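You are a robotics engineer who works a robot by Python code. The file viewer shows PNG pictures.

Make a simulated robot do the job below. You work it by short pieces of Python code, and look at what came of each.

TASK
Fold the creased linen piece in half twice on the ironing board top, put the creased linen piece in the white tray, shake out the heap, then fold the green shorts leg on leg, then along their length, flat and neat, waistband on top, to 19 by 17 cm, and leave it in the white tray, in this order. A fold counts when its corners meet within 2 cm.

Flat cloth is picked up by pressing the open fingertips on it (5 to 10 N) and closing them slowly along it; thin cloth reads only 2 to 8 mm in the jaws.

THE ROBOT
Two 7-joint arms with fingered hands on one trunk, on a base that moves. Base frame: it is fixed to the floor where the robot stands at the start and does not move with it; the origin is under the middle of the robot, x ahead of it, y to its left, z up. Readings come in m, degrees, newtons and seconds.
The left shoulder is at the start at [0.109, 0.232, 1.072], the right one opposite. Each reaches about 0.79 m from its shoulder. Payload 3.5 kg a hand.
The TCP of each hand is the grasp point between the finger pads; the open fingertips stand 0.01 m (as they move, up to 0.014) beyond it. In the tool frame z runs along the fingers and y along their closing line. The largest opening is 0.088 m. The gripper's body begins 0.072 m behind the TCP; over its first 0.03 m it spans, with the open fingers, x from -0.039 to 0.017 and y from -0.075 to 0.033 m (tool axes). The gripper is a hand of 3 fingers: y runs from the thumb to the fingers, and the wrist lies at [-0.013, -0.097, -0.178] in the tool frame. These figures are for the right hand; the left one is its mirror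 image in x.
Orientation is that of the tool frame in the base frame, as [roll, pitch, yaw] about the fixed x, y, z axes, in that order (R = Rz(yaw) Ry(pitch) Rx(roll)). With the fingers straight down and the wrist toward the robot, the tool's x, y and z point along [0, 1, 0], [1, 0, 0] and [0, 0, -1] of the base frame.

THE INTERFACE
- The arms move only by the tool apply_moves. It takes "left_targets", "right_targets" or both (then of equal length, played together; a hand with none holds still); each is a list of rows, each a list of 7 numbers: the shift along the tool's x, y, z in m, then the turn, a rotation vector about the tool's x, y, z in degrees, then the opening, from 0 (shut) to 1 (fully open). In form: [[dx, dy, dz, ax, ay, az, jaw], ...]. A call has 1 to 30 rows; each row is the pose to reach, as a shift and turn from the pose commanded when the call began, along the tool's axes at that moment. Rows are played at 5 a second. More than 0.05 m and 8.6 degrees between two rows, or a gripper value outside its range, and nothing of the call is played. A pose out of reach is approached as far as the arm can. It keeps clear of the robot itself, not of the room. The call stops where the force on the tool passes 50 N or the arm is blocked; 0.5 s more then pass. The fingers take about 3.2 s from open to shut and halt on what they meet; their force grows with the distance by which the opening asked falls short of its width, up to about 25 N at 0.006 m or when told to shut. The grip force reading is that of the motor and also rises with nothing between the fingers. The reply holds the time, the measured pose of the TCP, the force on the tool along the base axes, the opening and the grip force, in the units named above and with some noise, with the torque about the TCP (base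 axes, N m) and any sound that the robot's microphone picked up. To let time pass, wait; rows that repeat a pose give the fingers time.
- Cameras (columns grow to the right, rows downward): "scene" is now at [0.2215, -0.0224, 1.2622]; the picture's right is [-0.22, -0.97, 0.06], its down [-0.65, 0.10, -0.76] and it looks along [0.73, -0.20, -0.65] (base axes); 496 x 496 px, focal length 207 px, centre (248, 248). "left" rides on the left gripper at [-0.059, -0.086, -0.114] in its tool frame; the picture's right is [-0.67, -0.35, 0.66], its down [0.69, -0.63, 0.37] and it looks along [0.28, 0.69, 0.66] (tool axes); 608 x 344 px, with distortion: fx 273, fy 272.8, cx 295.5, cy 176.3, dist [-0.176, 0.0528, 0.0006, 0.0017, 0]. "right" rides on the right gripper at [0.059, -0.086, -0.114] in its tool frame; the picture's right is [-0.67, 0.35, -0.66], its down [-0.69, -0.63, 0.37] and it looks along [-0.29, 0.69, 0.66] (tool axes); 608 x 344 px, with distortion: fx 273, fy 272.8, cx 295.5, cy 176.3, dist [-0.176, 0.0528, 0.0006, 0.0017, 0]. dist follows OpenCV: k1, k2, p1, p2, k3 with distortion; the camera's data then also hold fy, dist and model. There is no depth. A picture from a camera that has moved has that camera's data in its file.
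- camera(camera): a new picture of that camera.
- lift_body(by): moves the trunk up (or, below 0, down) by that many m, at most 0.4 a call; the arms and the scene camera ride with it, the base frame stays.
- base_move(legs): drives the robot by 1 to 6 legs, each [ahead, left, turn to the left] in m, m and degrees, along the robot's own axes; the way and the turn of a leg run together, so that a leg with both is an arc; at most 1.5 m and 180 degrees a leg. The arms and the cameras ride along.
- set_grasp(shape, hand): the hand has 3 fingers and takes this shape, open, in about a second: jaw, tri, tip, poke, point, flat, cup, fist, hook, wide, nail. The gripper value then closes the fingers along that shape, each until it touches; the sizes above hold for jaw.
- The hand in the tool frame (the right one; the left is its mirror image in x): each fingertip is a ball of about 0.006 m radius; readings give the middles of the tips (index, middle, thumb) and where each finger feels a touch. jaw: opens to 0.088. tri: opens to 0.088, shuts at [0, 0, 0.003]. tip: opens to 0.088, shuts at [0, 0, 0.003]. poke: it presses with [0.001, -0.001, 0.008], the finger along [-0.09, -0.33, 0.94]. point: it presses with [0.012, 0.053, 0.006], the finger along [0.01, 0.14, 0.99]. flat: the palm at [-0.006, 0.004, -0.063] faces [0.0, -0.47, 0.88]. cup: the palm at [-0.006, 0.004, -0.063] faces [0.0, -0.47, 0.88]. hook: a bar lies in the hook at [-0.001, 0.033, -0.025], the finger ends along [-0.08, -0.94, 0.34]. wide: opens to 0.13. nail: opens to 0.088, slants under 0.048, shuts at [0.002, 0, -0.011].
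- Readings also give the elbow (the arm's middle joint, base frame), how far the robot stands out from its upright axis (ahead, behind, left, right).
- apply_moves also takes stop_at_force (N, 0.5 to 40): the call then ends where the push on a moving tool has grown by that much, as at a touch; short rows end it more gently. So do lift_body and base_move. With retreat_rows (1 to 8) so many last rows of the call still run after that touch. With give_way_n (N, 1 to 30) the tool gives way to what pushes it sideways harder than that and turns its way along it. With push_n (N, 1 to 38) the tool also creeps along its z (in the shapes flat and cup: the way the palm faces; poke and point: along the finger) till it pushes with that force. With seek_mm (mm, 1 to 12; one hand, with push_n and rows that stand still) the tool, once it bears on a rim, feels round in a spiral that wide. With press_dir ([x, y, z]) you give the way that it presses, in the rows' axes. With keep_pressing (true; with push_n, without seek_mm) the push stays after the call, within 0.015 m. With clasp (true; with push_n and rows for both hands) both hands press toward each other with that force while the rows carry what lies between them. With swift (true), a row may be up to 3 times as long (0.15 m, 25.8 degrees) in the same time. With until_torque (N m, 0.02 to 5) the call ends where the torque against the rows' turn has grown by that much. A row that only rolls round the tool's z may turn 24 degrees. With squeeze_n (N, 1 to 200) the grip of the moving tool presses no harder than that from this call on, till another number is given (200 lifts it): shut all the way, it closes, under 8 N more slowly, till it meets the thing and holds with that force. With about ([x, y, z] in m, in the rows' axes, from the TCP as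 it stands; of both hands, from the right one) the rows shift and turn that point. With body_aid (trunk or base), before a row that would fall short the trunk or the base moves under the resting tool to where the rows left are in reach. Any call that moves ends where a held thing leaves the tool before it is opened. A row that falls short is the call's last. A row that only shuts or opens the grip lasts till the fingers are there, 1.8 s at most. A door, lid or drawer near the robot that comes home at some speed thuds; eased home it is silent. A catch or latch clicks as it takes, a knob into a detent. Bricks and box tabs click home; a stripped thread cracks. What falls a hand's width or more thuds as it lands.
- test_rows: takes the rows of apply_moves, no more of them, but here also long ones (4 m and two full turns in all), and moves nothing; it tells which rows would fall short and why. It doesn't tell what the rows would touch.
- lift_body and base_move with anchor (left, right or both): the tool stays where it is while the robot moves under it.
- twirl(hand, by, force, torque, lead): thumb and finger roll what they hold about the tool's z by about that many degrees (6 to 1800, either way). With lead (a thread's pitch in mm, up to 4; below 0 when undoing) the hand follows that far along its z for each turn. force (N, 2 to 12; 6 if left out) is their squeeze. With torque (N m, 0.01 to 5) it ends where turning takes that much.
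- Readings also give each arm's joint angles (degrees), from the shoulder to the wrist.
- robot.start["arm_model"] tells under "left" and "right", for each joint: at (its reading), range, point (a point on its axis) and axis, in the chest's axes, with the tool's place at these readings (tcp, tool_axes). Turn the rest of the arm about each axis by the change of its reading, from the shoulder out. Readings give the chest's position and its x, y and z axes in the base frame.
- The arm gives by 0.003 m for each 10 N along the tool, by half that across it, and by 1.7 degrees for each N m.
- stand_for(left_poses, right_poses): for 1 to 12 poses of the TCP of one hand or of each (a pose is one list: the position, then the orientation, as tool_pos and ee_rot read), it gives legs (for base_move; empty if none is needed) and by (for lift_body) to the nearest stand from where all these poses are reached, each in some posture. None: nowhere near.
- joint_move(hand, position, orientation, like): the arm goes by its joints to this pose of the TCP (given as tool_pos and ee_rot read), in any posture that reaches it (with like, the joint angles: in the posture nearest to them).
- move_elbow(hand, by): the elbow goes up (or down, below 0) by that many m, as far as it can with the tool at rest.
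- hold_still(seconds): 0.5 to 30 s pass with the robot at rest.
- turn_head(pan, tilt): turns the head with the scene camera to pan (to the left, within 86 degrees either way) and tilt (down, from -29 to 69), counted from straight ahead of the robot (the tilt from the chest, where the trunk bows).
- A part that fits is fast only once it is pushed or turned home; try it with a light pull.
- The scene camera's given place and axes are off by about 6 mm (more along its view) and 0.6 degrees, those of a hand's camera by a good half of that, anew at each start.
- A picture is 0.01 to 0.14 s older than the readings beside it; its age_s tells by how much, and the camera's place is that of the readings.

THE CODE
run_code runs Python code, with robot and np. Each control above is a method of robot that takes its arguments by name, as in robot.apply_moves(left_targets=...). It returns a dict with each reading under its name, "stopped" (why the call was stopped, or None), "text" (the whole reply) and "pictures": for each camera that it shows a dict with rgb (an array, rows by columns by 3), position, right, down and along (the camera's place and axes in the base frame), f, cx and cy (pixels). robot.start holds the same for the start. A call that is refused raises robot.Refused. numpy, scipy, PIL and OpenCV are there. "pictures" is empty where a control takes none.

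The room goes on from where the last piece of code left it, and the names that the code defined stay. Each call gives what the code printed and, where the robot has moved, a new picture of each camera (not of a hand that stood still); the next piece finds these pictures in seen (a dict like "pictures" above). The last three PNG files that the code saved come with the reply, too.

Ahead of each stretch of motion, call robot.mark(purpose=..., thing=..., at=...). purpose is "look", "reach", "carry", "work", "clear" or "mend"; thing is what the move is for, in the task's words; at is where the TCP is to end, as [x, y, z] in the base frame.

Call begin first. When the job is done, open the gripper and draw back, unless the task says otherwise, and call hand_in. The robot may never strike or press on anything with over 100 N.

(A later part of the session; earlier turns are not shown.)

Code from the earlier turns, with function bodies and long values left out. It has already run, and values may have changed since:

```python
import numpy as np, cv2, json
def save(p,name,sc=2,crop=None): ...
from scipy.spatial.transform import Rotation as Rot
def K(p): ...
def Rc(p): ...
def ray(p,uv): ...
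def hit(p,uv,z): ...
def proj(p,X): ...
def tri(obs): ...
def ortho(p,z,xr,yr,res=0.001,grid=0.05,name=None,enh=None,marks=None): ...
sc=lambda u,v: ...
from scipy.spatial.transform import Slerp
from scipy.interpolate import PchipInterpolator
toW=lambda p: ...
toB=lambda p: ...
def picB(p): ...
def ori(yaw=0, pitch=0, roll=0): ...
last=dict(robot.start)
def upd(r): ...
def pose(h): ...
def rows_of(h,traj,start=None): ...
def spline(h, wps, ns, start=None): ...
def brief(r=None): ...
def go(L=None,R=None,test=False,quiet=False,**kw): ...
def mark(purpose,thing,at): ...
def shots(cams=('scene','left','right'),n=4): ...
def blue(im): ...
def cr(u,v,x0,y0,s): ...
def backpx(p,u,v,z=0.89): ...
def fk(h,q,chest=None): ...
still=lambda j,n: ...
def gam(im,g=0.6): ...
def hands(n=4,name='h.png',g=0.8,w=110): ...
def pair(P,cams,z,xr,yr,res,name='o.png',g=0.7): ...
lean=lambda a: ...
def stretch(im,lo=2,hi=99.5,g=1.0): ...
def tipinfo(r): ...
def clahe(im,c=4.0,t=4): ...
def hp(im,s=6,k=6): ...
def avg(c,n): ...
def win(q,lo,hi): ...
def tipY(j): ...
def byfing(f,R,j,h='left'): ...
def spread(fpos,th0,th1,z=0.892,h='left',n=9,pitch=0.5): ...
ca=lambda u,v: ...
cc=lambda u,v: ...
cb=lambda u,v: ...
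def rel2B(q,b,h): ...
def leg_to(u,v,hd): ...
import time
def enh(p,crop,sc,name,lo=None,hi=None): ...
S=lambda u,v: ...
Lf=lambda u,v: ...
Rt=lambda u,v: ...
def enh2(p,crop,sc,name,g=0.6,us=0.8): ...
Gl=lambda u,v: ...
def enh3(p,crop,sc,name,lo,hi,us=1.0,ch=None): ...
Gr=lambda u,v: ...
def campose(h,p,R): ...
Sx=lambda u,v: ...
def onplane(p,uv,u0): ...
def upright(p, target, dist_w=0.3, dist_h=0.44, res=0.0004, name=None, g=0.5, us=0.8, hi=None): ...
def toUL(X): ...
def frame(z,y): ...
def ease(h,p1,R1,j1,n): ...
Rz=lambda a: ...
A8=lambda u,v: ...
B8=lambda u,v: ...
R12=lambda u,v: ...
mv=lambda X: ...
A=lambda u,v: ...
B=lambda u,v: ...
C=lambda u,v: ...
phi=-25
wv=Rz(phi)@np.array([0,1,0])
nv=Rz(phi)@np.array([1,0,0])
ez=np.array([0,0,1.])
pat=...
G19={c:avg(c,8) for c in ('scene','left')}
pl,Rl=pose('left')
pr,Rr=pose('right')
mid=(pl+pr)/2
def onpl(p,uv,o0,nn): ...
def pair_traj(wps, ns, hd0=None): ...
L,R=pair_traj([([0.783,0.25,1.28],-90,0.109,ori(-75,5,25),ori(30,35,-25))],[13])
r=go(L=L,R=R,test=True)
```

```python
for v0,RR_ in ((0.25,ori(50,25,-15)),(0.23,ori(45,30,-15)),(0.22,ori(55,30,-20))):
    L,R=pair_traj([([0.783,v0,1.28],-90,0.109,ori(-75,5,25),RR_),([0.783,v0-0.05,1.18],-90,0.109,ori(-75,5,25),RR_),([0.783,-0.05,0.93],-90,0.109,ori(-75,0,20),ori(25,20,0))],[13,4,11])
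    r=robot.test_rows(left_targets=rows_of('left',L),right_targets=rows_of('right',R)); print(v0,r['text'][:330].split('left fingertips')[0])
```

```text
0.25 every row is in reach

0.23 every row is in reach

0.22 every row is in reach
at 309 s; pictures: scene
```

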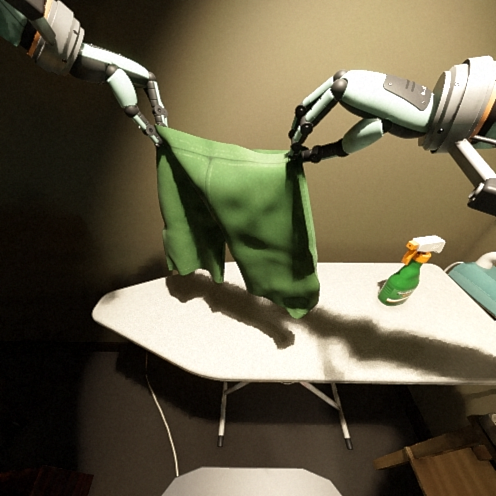

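```python
L,R=pair_traj([([0.783,0.25,1.28],-90,0.109,ori(-75,5,25),ori(50,25,-15))],[13])
mark('carry','green shorts (to lay them flat)',L[-1][0])
r=go(L=L,R=R)
r=upd(robot.turn_head(pan=12,tilt=42))
time.sleep(1.5)
G20={c:avg(c,3) for c in ('scene','left','right')}
save(gam(G20['scene']['rgb'],0.6),'s.png',2)
save(gam(G20['left']['rgb'],0.6),'l.png',2)
save(gam(G20['right']['rgb'],0.6),'r.png',2)
```

```text
t 311.5 stopped None
left [0.8919 0.2526 1.2797] ypr [-75.2   5.2  24.8] F [-5.1  0.6 -1.5] gap 0.0 gf 15.0 elb [0.617 0.343 1.217] q [91.2, 40.4, 0.1, 59.2, 112.8, -131.6, -9.2]
right [0.6744 0.252  1.2796] ypr [ 50.1  25.2 -15.4] F [ 6.3 -1.6 -2.1] gap 0.0 gf 15.1 elb [ 0.58  -0.133  1.351] q [130.2, 15.8, -64.3, 85.0, 85.6, -86.0, 82.7]
at 313 s; pictures: scene, right, left, s.png, l.png, r.png
```

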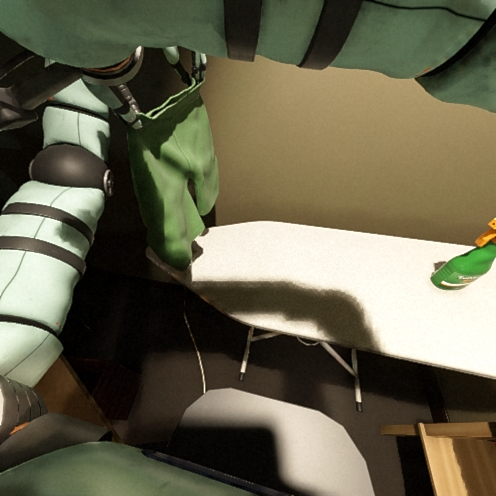

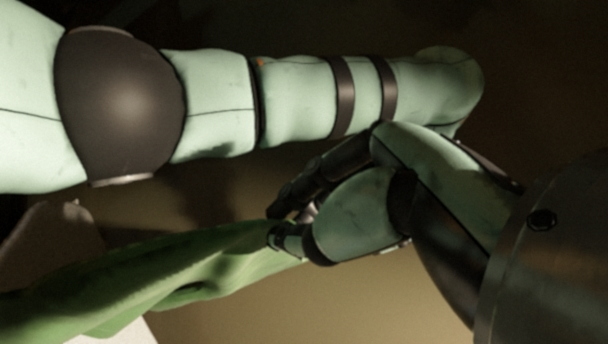

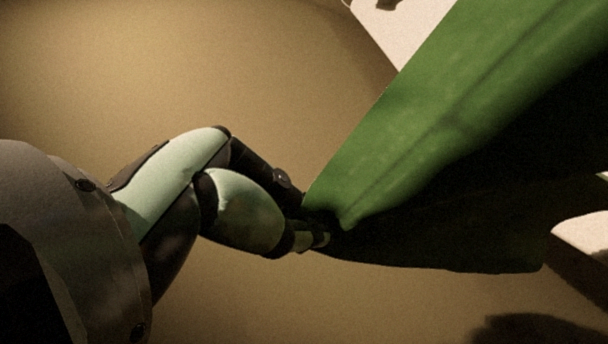

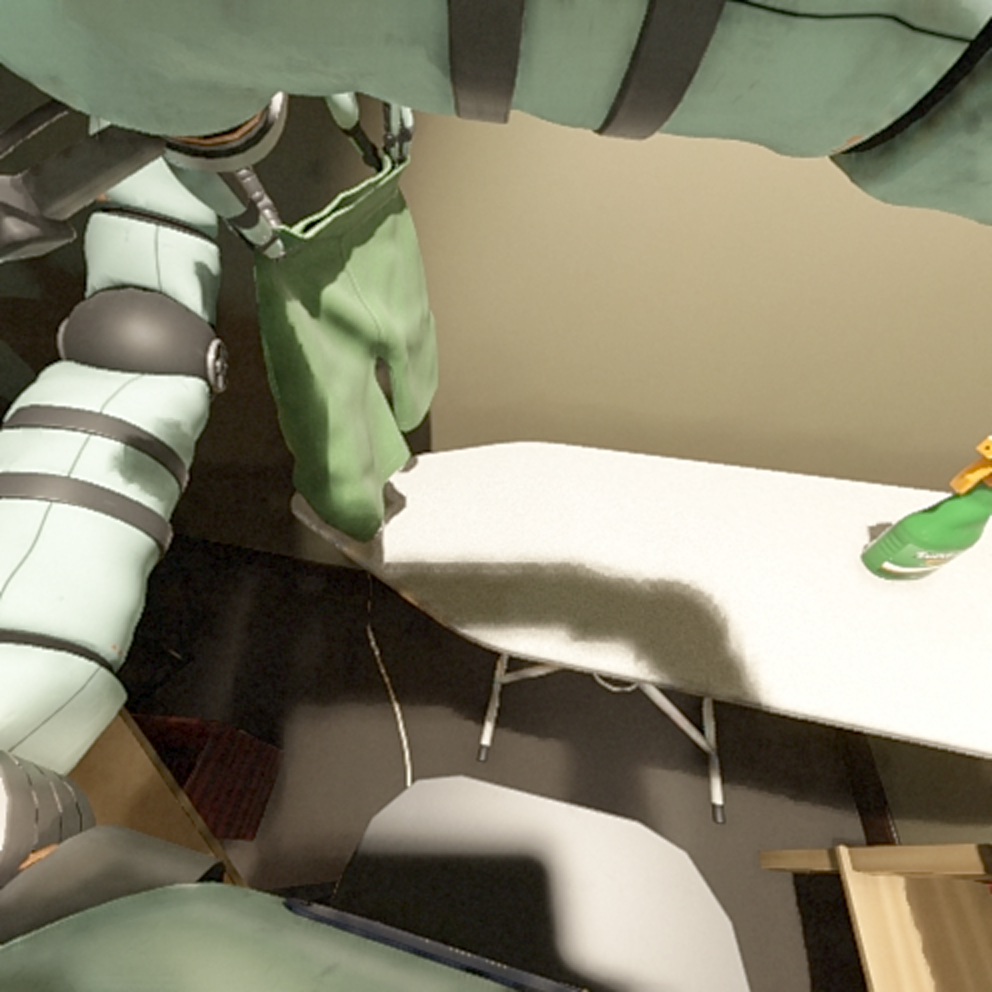

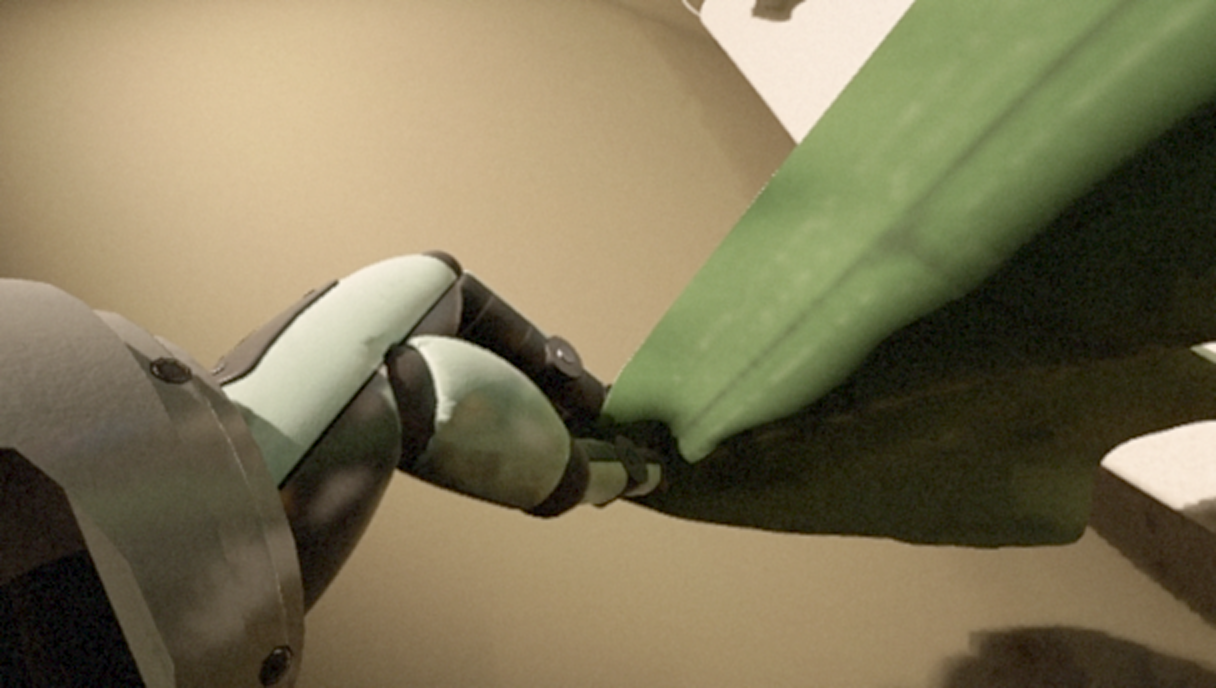

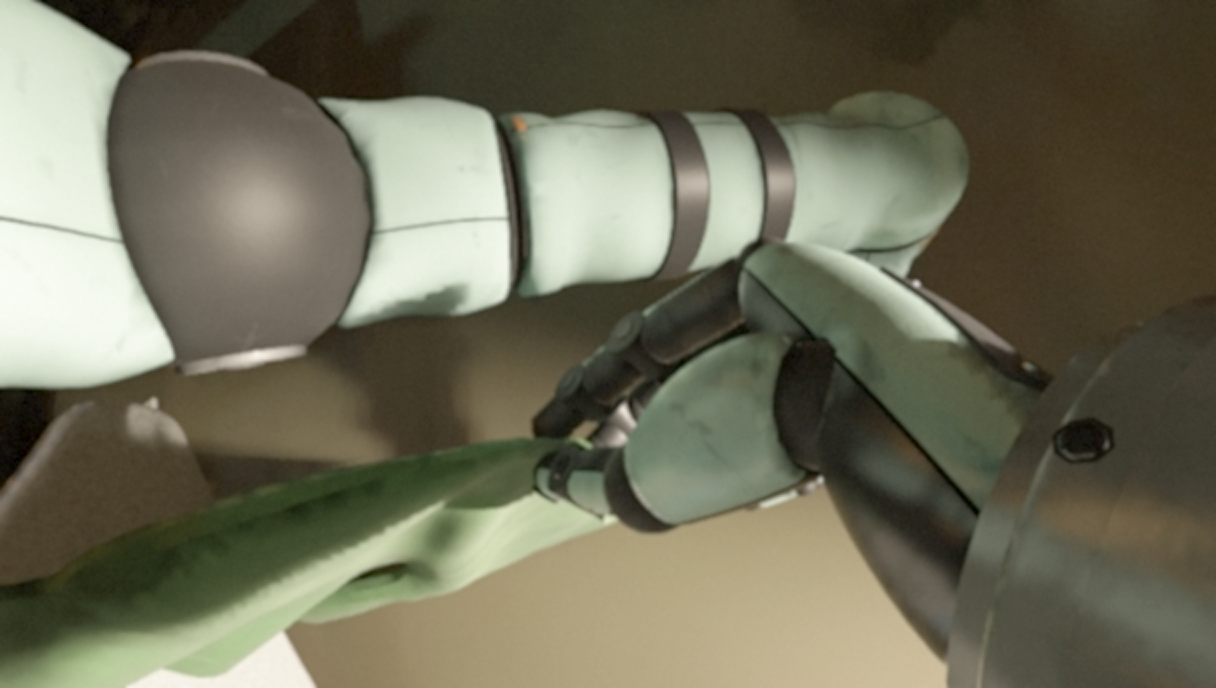

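```python
G20={c:avg(c,10) for c in ('scene','right')}
enh2(G20['scene'],(115,70,235,285),5,'s.png',0.7,1.0)
enh2(G20['right'],(0,200,320,344),4,'r.png',0.7,1.0)
```

```text
at 313 s; pictures: s.png, r.png
```

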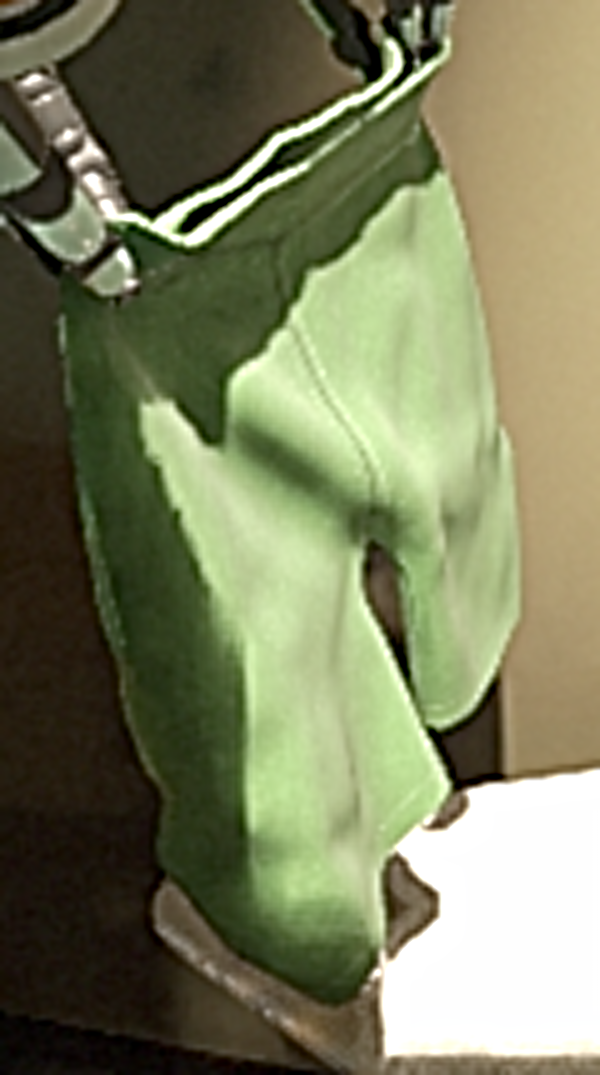

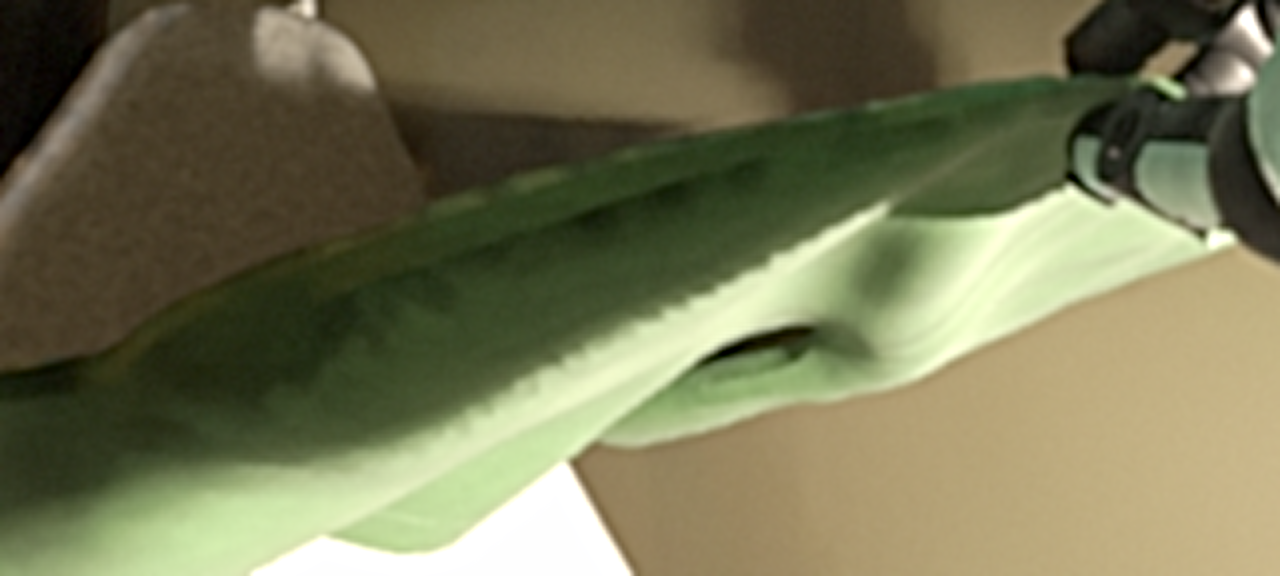

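```python
L,R=pair_traj([([0.783,0.215,1.19],-90,0.1075,ori(-75,5,25),ori(48,25,-14)),([0.783,0.11,1.07],-90,0.1075,ori(-75,3,23),ori(38,22,-8)),([0.783,0.01,0.975],-90,0.1075,ori(-75,0,21),ori(30,20,-3)),([0.783,-0.055,0.925],-90,0.1075,ori(-75,0,20),ori(25,20,0))],[4,4,4,4])
r=go(L=L,R=R,test=True)
if 'every row' in r['text']:
    mark('work','green shorts (lay flat)',L[-1][0])
    r=go(L=L,R=R)
    G21={c:avg(c,5) for c in ('scene','left','right')}
    save(gam(G21['scene']['rgb'],0.7),'s.png',2)
    ortho(G21['scene'],0.885,(0.53,1.02),(-0.2,0.42),res=0.0006,name='o.png',enh=lambda x:gam(x,0.6))
```

```text
every row is in reach
left fingertips at the last pose, as now bent (base frame): [[0.878, 0.15, 0.92], [0.888, 0.156, 0.923], [0.876, 0.161, 0.921]]
right fingertips at the last pose, as now bent (base frame): [[0.67, 0.11, 0.924], [0.681, 0.099, 0.925], [0.666, 0.097, 0.921]]
t 316.5 stopped None
left [ 0.8918 -0.0578  0.9254] ypr [-74.8  -0.2  20.6] F [-3.4  1.4 -0.2] gap 0.0 gf 15.1 elb [0.607 0.213 1.044] q [68.9, 9.7, -36.0, 62.7, 68.3, -75.0, -14.4]
right [ 0.6752 -0.0569  0.9256] ypr [25.1 20.2  0.3] F [ 4.5  0.8 -1.8] gap 0.0 gf 14.8 elb [ 0.593 -0.399  1.157] q [81.1, 55.3, -96.7, 141.0, 31.0, -88.3, 126.5]
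at 317 s; pictures: scene, right, left, s.png, o.png
```

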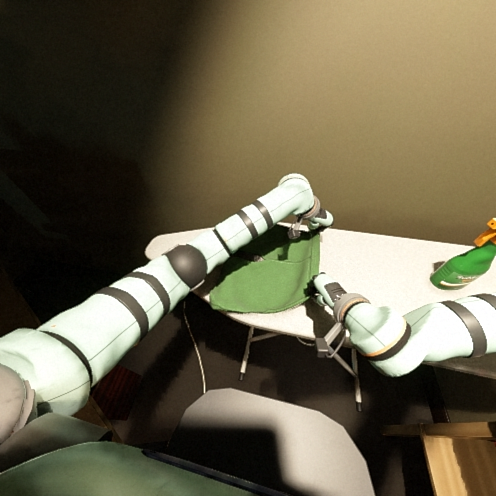

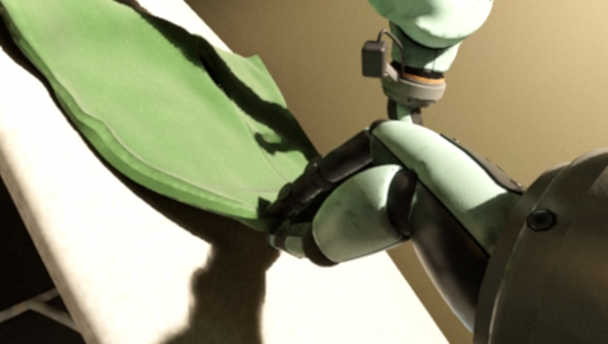

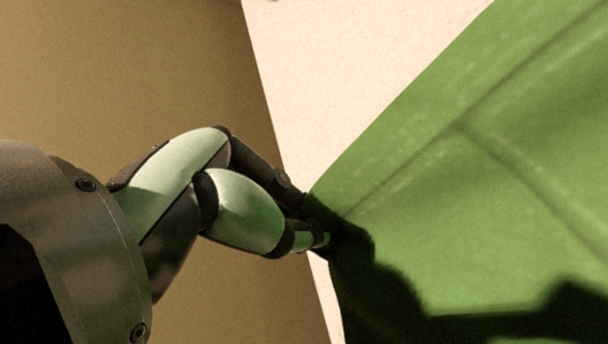

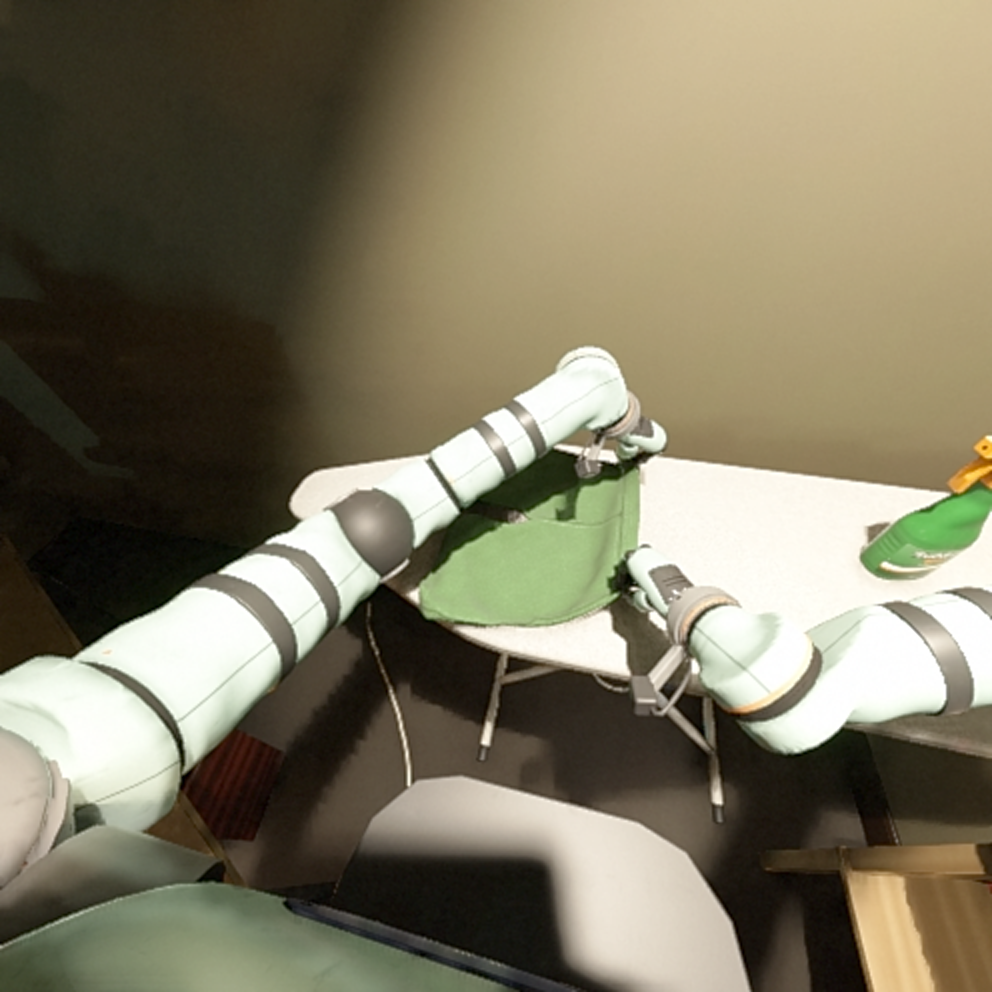

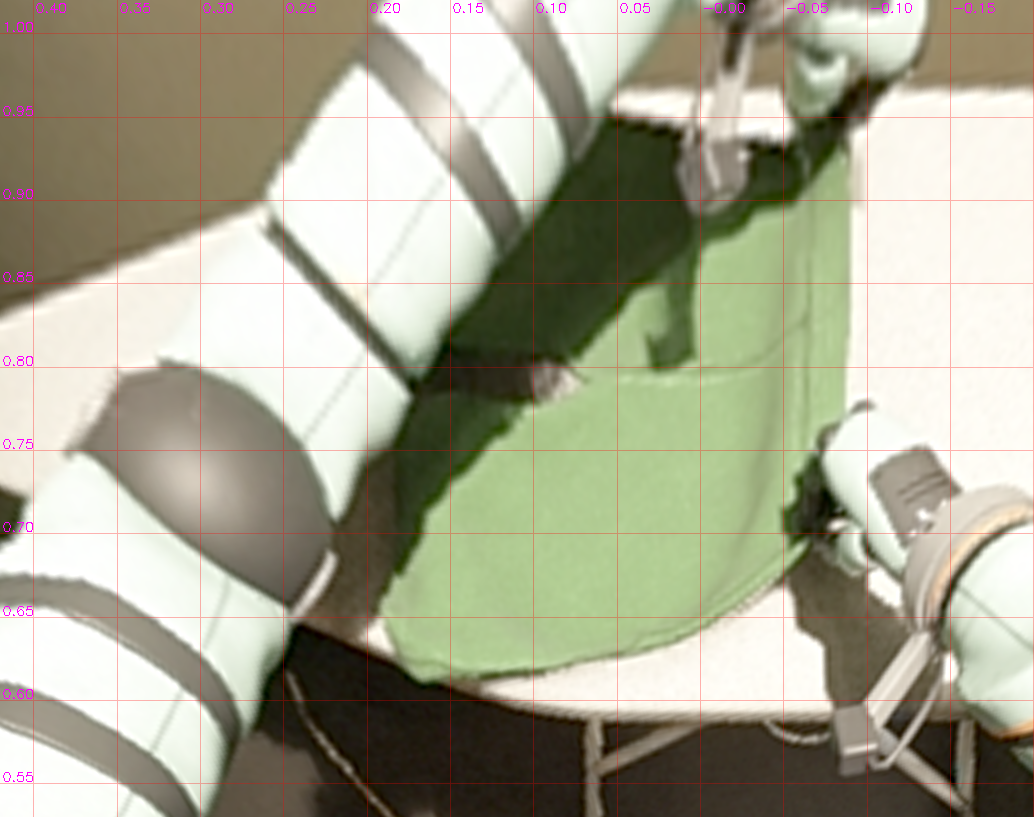

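```python
G21={c:avg(c,12) for c in ('scene','right')}
enh2(G21['scene'],(195,215,335,325),7,'s.png',0.8,1.0)
enh2(G21['right'],(0,0,330,250),3,'r.png',1.0,1.0)
ortho(G21['right'],0.885,(0.55,1.0),(-0.12,0.32),res=0.0005,name='o.png',enh=lambda x:gam(x,0.9));
```

```text
at 317 s; pictures: s.png, r.png, o.png
```

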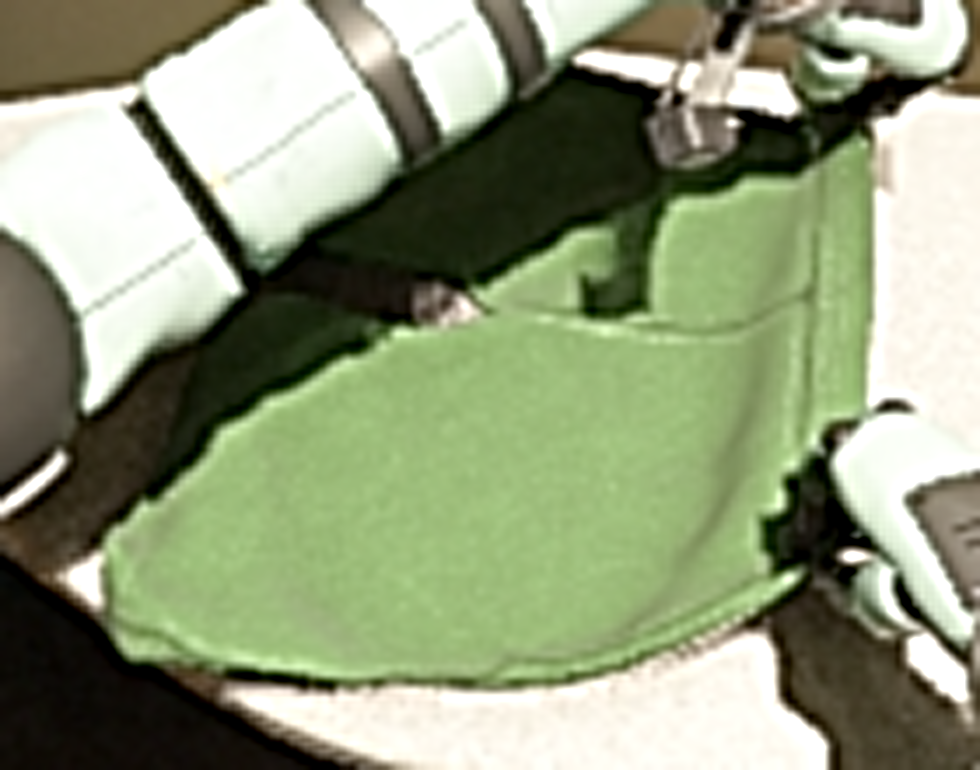

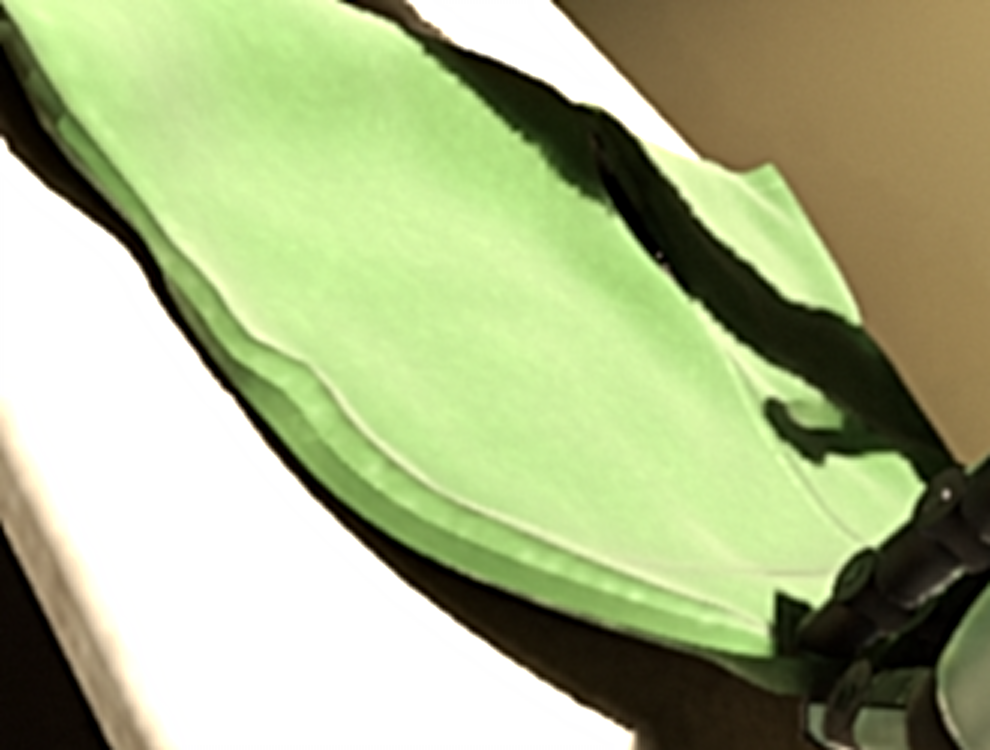

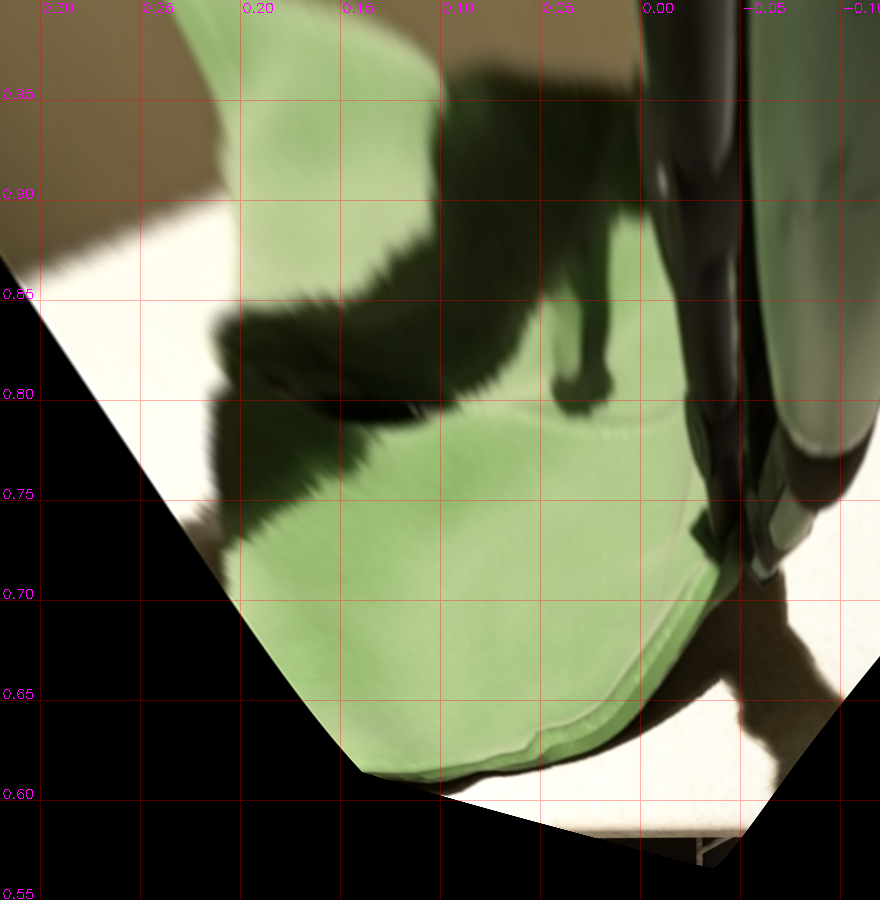

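```python
mark('work','green shorts (lay flat)',[0.872,-0.16,0.925])
r=upd(robot.base_move(legs=[leg_to(0.25,-0.10,0.9)])); brief(r); print(last['robot x, y, heading'])
r=upd(robot.turn_head(pan=4,tilt=48))
G22={c:avg(c,8) for c in ('scene','right')}
ortho(G22['scene'],0.885,(0.53,1.02),(-0.3,0.32),res=0.0006,name='o.png',enh=lambda x:gam(x,0.6))
ortho(G22['right'],0.885,(0.55,1.0),(-0.22,0.22),res=0.0005,name='o2.png',enh=lambda x:gam(x,0.7));
```

```text
t 318.4 stopped None
left [ 0.8717 -0.158   0.9245] ypr [-75.1  -0.1  20.2] F [-2.7  0.7 -0.1] gap 0.0 gf 14.7 elb [0.587 0.114 1.044] q [68.9, 9.6, -35.9, 62.3, 68.7, -74.9, -14.9]
right [ 0.6551 -0.1562  0.9252] ypr [25.  20.1  0.3] F [ 4.2 -0.3 -1.2] gap 0.0 gf 14.4 elb [ 0.574 -0.498  1.156] q [81.1, 55.2, -96.6, 140.9, 31.2, -88.4, 126.5]
[0.2657, -0.0373, 14.0]
at 320 s; pictures: scene, right, left, o.png, o2.png
```

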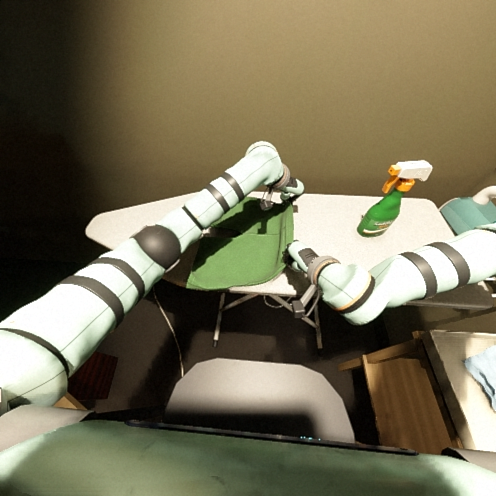

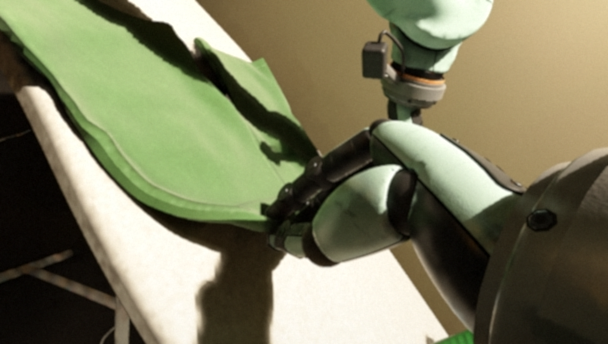

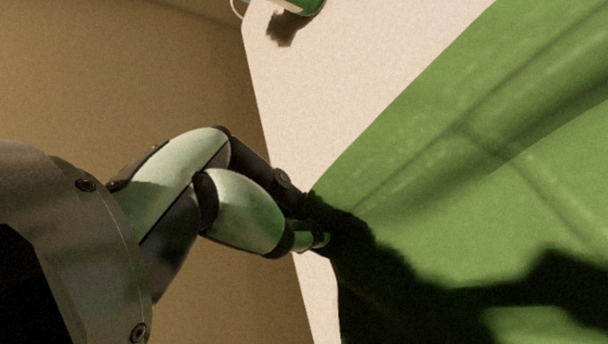

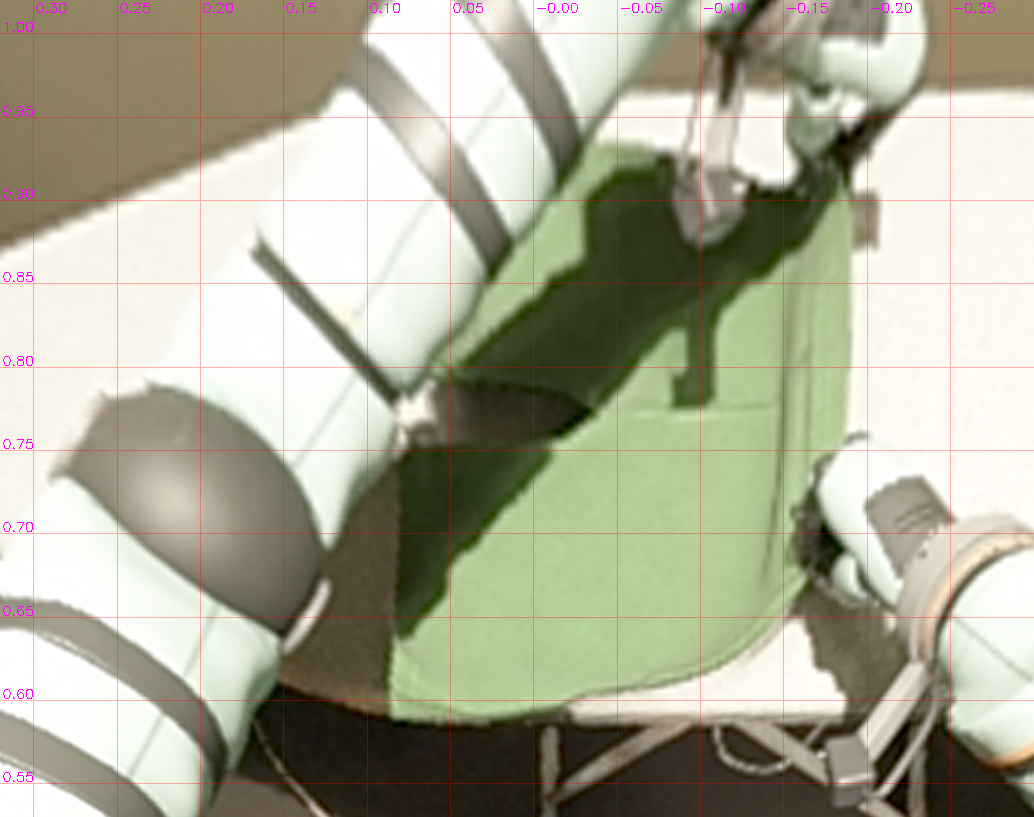

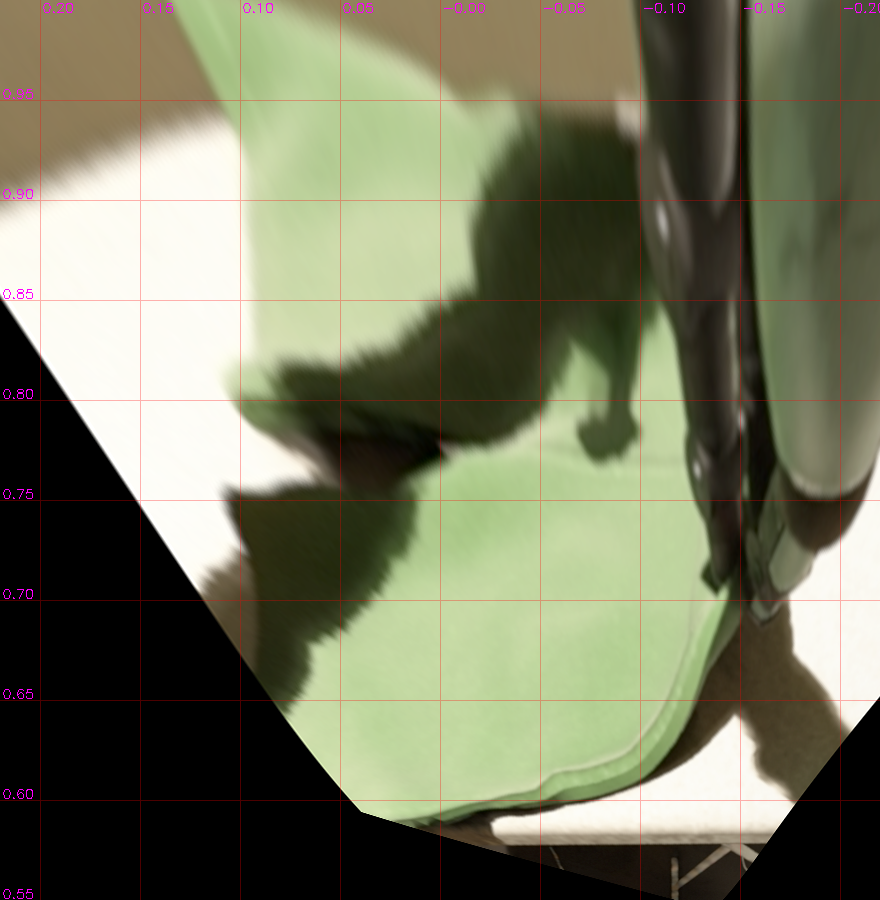

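```python
A=lambda u,v:(G19['left'],cr(u,v,280,100,4)); B=lambda u,v:(G19['scene'],np.array(cr(u,v,110,80,4))-[4,-2])
print('l inner',tri([A(790,830),B(440,810)])); print('crotch',tri([A(795,560),B(460,650)])); print('junction',tri([A(650,215),B(402,315)]))
print('hem notch',tri([A(610,865),B(365,757)]))
print('r inner',tri([A(900,660),B(565,850)]))
G22={c:avg(c,16) for c in ('scene','right')}
enh2(G22['right'],(0,0,310,150),4,'r.png',0.5,1.0)
enh2(G22['scene'],(175,215,275,300),10,'s.png',0.5,1.0)
```

```text
l inner (array([0.7197, 0.0792, 1.0421]), [array([-0.5, -2.1]), array([-1. ,  0.7])])
crotch (array([0.7197, 0.0534, 1.1573]), [array([1.3, 4.5]), array([ 1.8, -1.6])])
junction (array([0.7285, 0.0668, 1.2971]), [array([-0.1, -0.4]), array([-0.1,  0.1])])
hem notch (array([0.7564, 0.1205, 1.0505]), [array([0.7, 3.4]), array([ 1.5, -1. ])])
r inner (array([0.7093, 0.0093, 1.0246]), [array([0. , 0.1]), array([ 0., -0.])])
at 320 s; pictures: r.png, s.png
```

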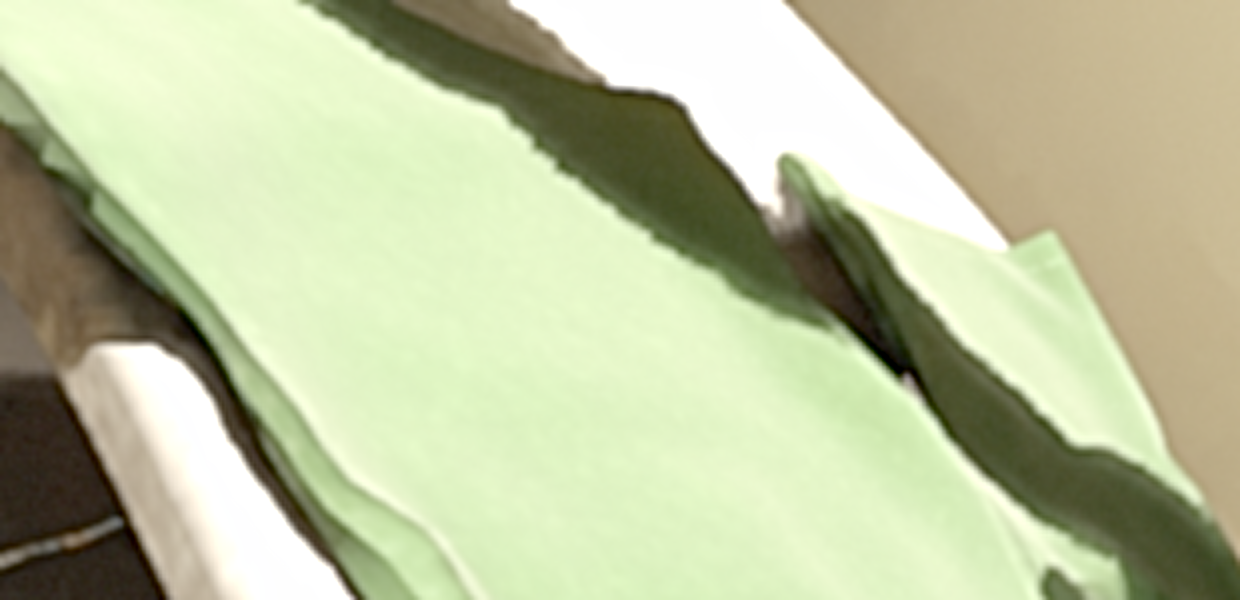

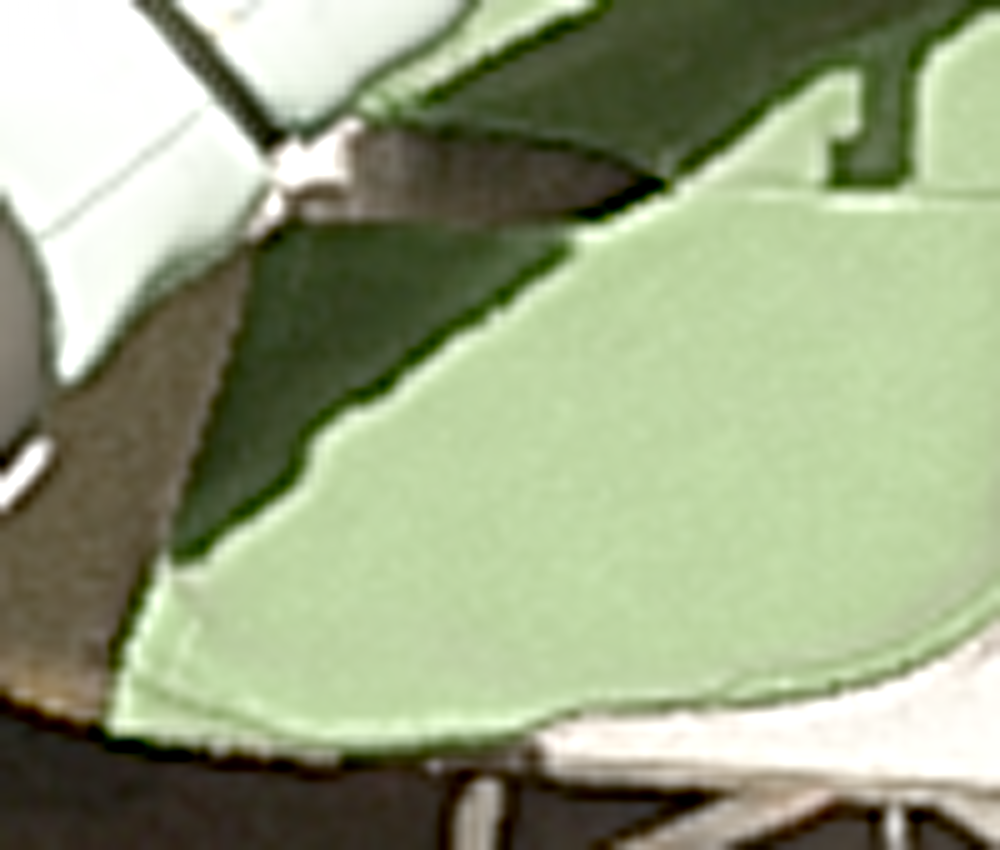

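```python
pl,Rl=pose('left'); pr,Rr=pose('right')
RLe=ori(-78,-10,24); RRe=ori(18,15,0)
L=spline('left',[([0.873,-0.186,0.899],RLe,0)],[4]); R=spline('right',[([0.657,-0.186,0.897],RRe,0)],[4])
e=np.array([0.873,-0.186,0.899])
L+=[(e+[0,0.003,0],RLe,0.07),(e+[0,0.004,0.001],RLe,0.15),(e+[-0.002,-0.002,0.004],RLe,0.2),(e+[-0.005,-0.014,0.012],RLe,0.22),(e+[-0.009,-0.026,0.026],RLe,0.24),(e+[-0.02,-0.03,0.05],RLe,0.28),(e+[-0.04,-0.015,0.08],ori(-72,-6,20),0.33)]
R+=[R[-1]]*(len(L)-len(R))
r=go(L=L,R=R,test=True)
```

```text
every row is in reach
left fingertips at the last pose, as now bent (base frame): [[0.854, -0.003, 0.974], [0.864, 0.003, 0.977], [0.852, 0.007, 0.976]]
right fingertips at the last pose, as now bent (base frame): [[0.684, -0.02, 0.895], [0.694, -0.033, 0.896], [0.679, -0.033, 0.893]]
at 320 s; pictures: scene
```

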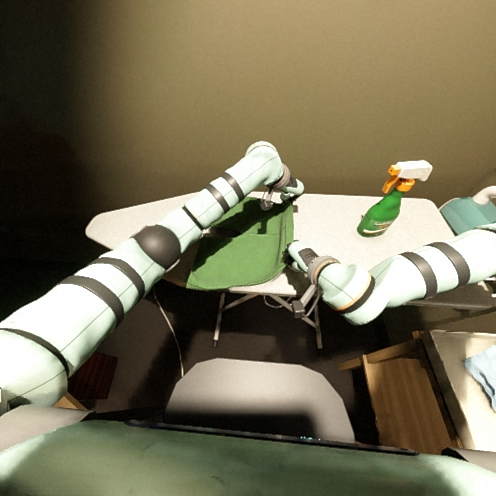

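```python
L=spline('left',[([0.873,-0.186,0.899],RLe,0)],[4])
L+=[(e+[-0.002,0.003,0],RLe,0.07),(e+[-0.004,0.004,0.001],RLe,0.15),(e+[-0.006,-0.002,0.004],RLe,0.2),(e+[-0.008,-0.014,0.012],RLe,0.22),(e+[-0.011,-0.026,0.026],RLe,0.24),(e+[-0.02,-0.03,0.05],RLe,0.28)]
R=R[:len(L)]
mark('work','green shorts (lay flat)',e)
r=go(L=L,R=R)
G23={c:avg(c,6) for c in ('scene','right','left')}
save(gam(G23['left']['rgb'],0.6),'l.png',2)
enh2(G23['scene'],(175,170,345,305),6,'s.png',0.6,0.8)
```

```text
t 322.1 stopped None
left [ 0.8533 -0.2151  0.9489] ypr [-78.  -10.1  23.9] F [ 0.7  1.1 -1.7] gap 0.0307 gf 0.1 elb [0.59  0.051 1.085] q [79.3, 0.3, -39.6, 52.4, 66.3, -82.3, -10.8]
right [ 0.6567 -0.1861  0.8973] ypr [18.2 15.1  0.1] F [ 2.6 -1.5 -0.1] gap 0.0 gf 14.7 elb [ 0.565 -0.508  1.145] q [77.8, 56.7, -96.7, 139.3, 35.1, -90.8, 128.6]
at 323 s; pictures: scene, right, left, l.png, s.png
```

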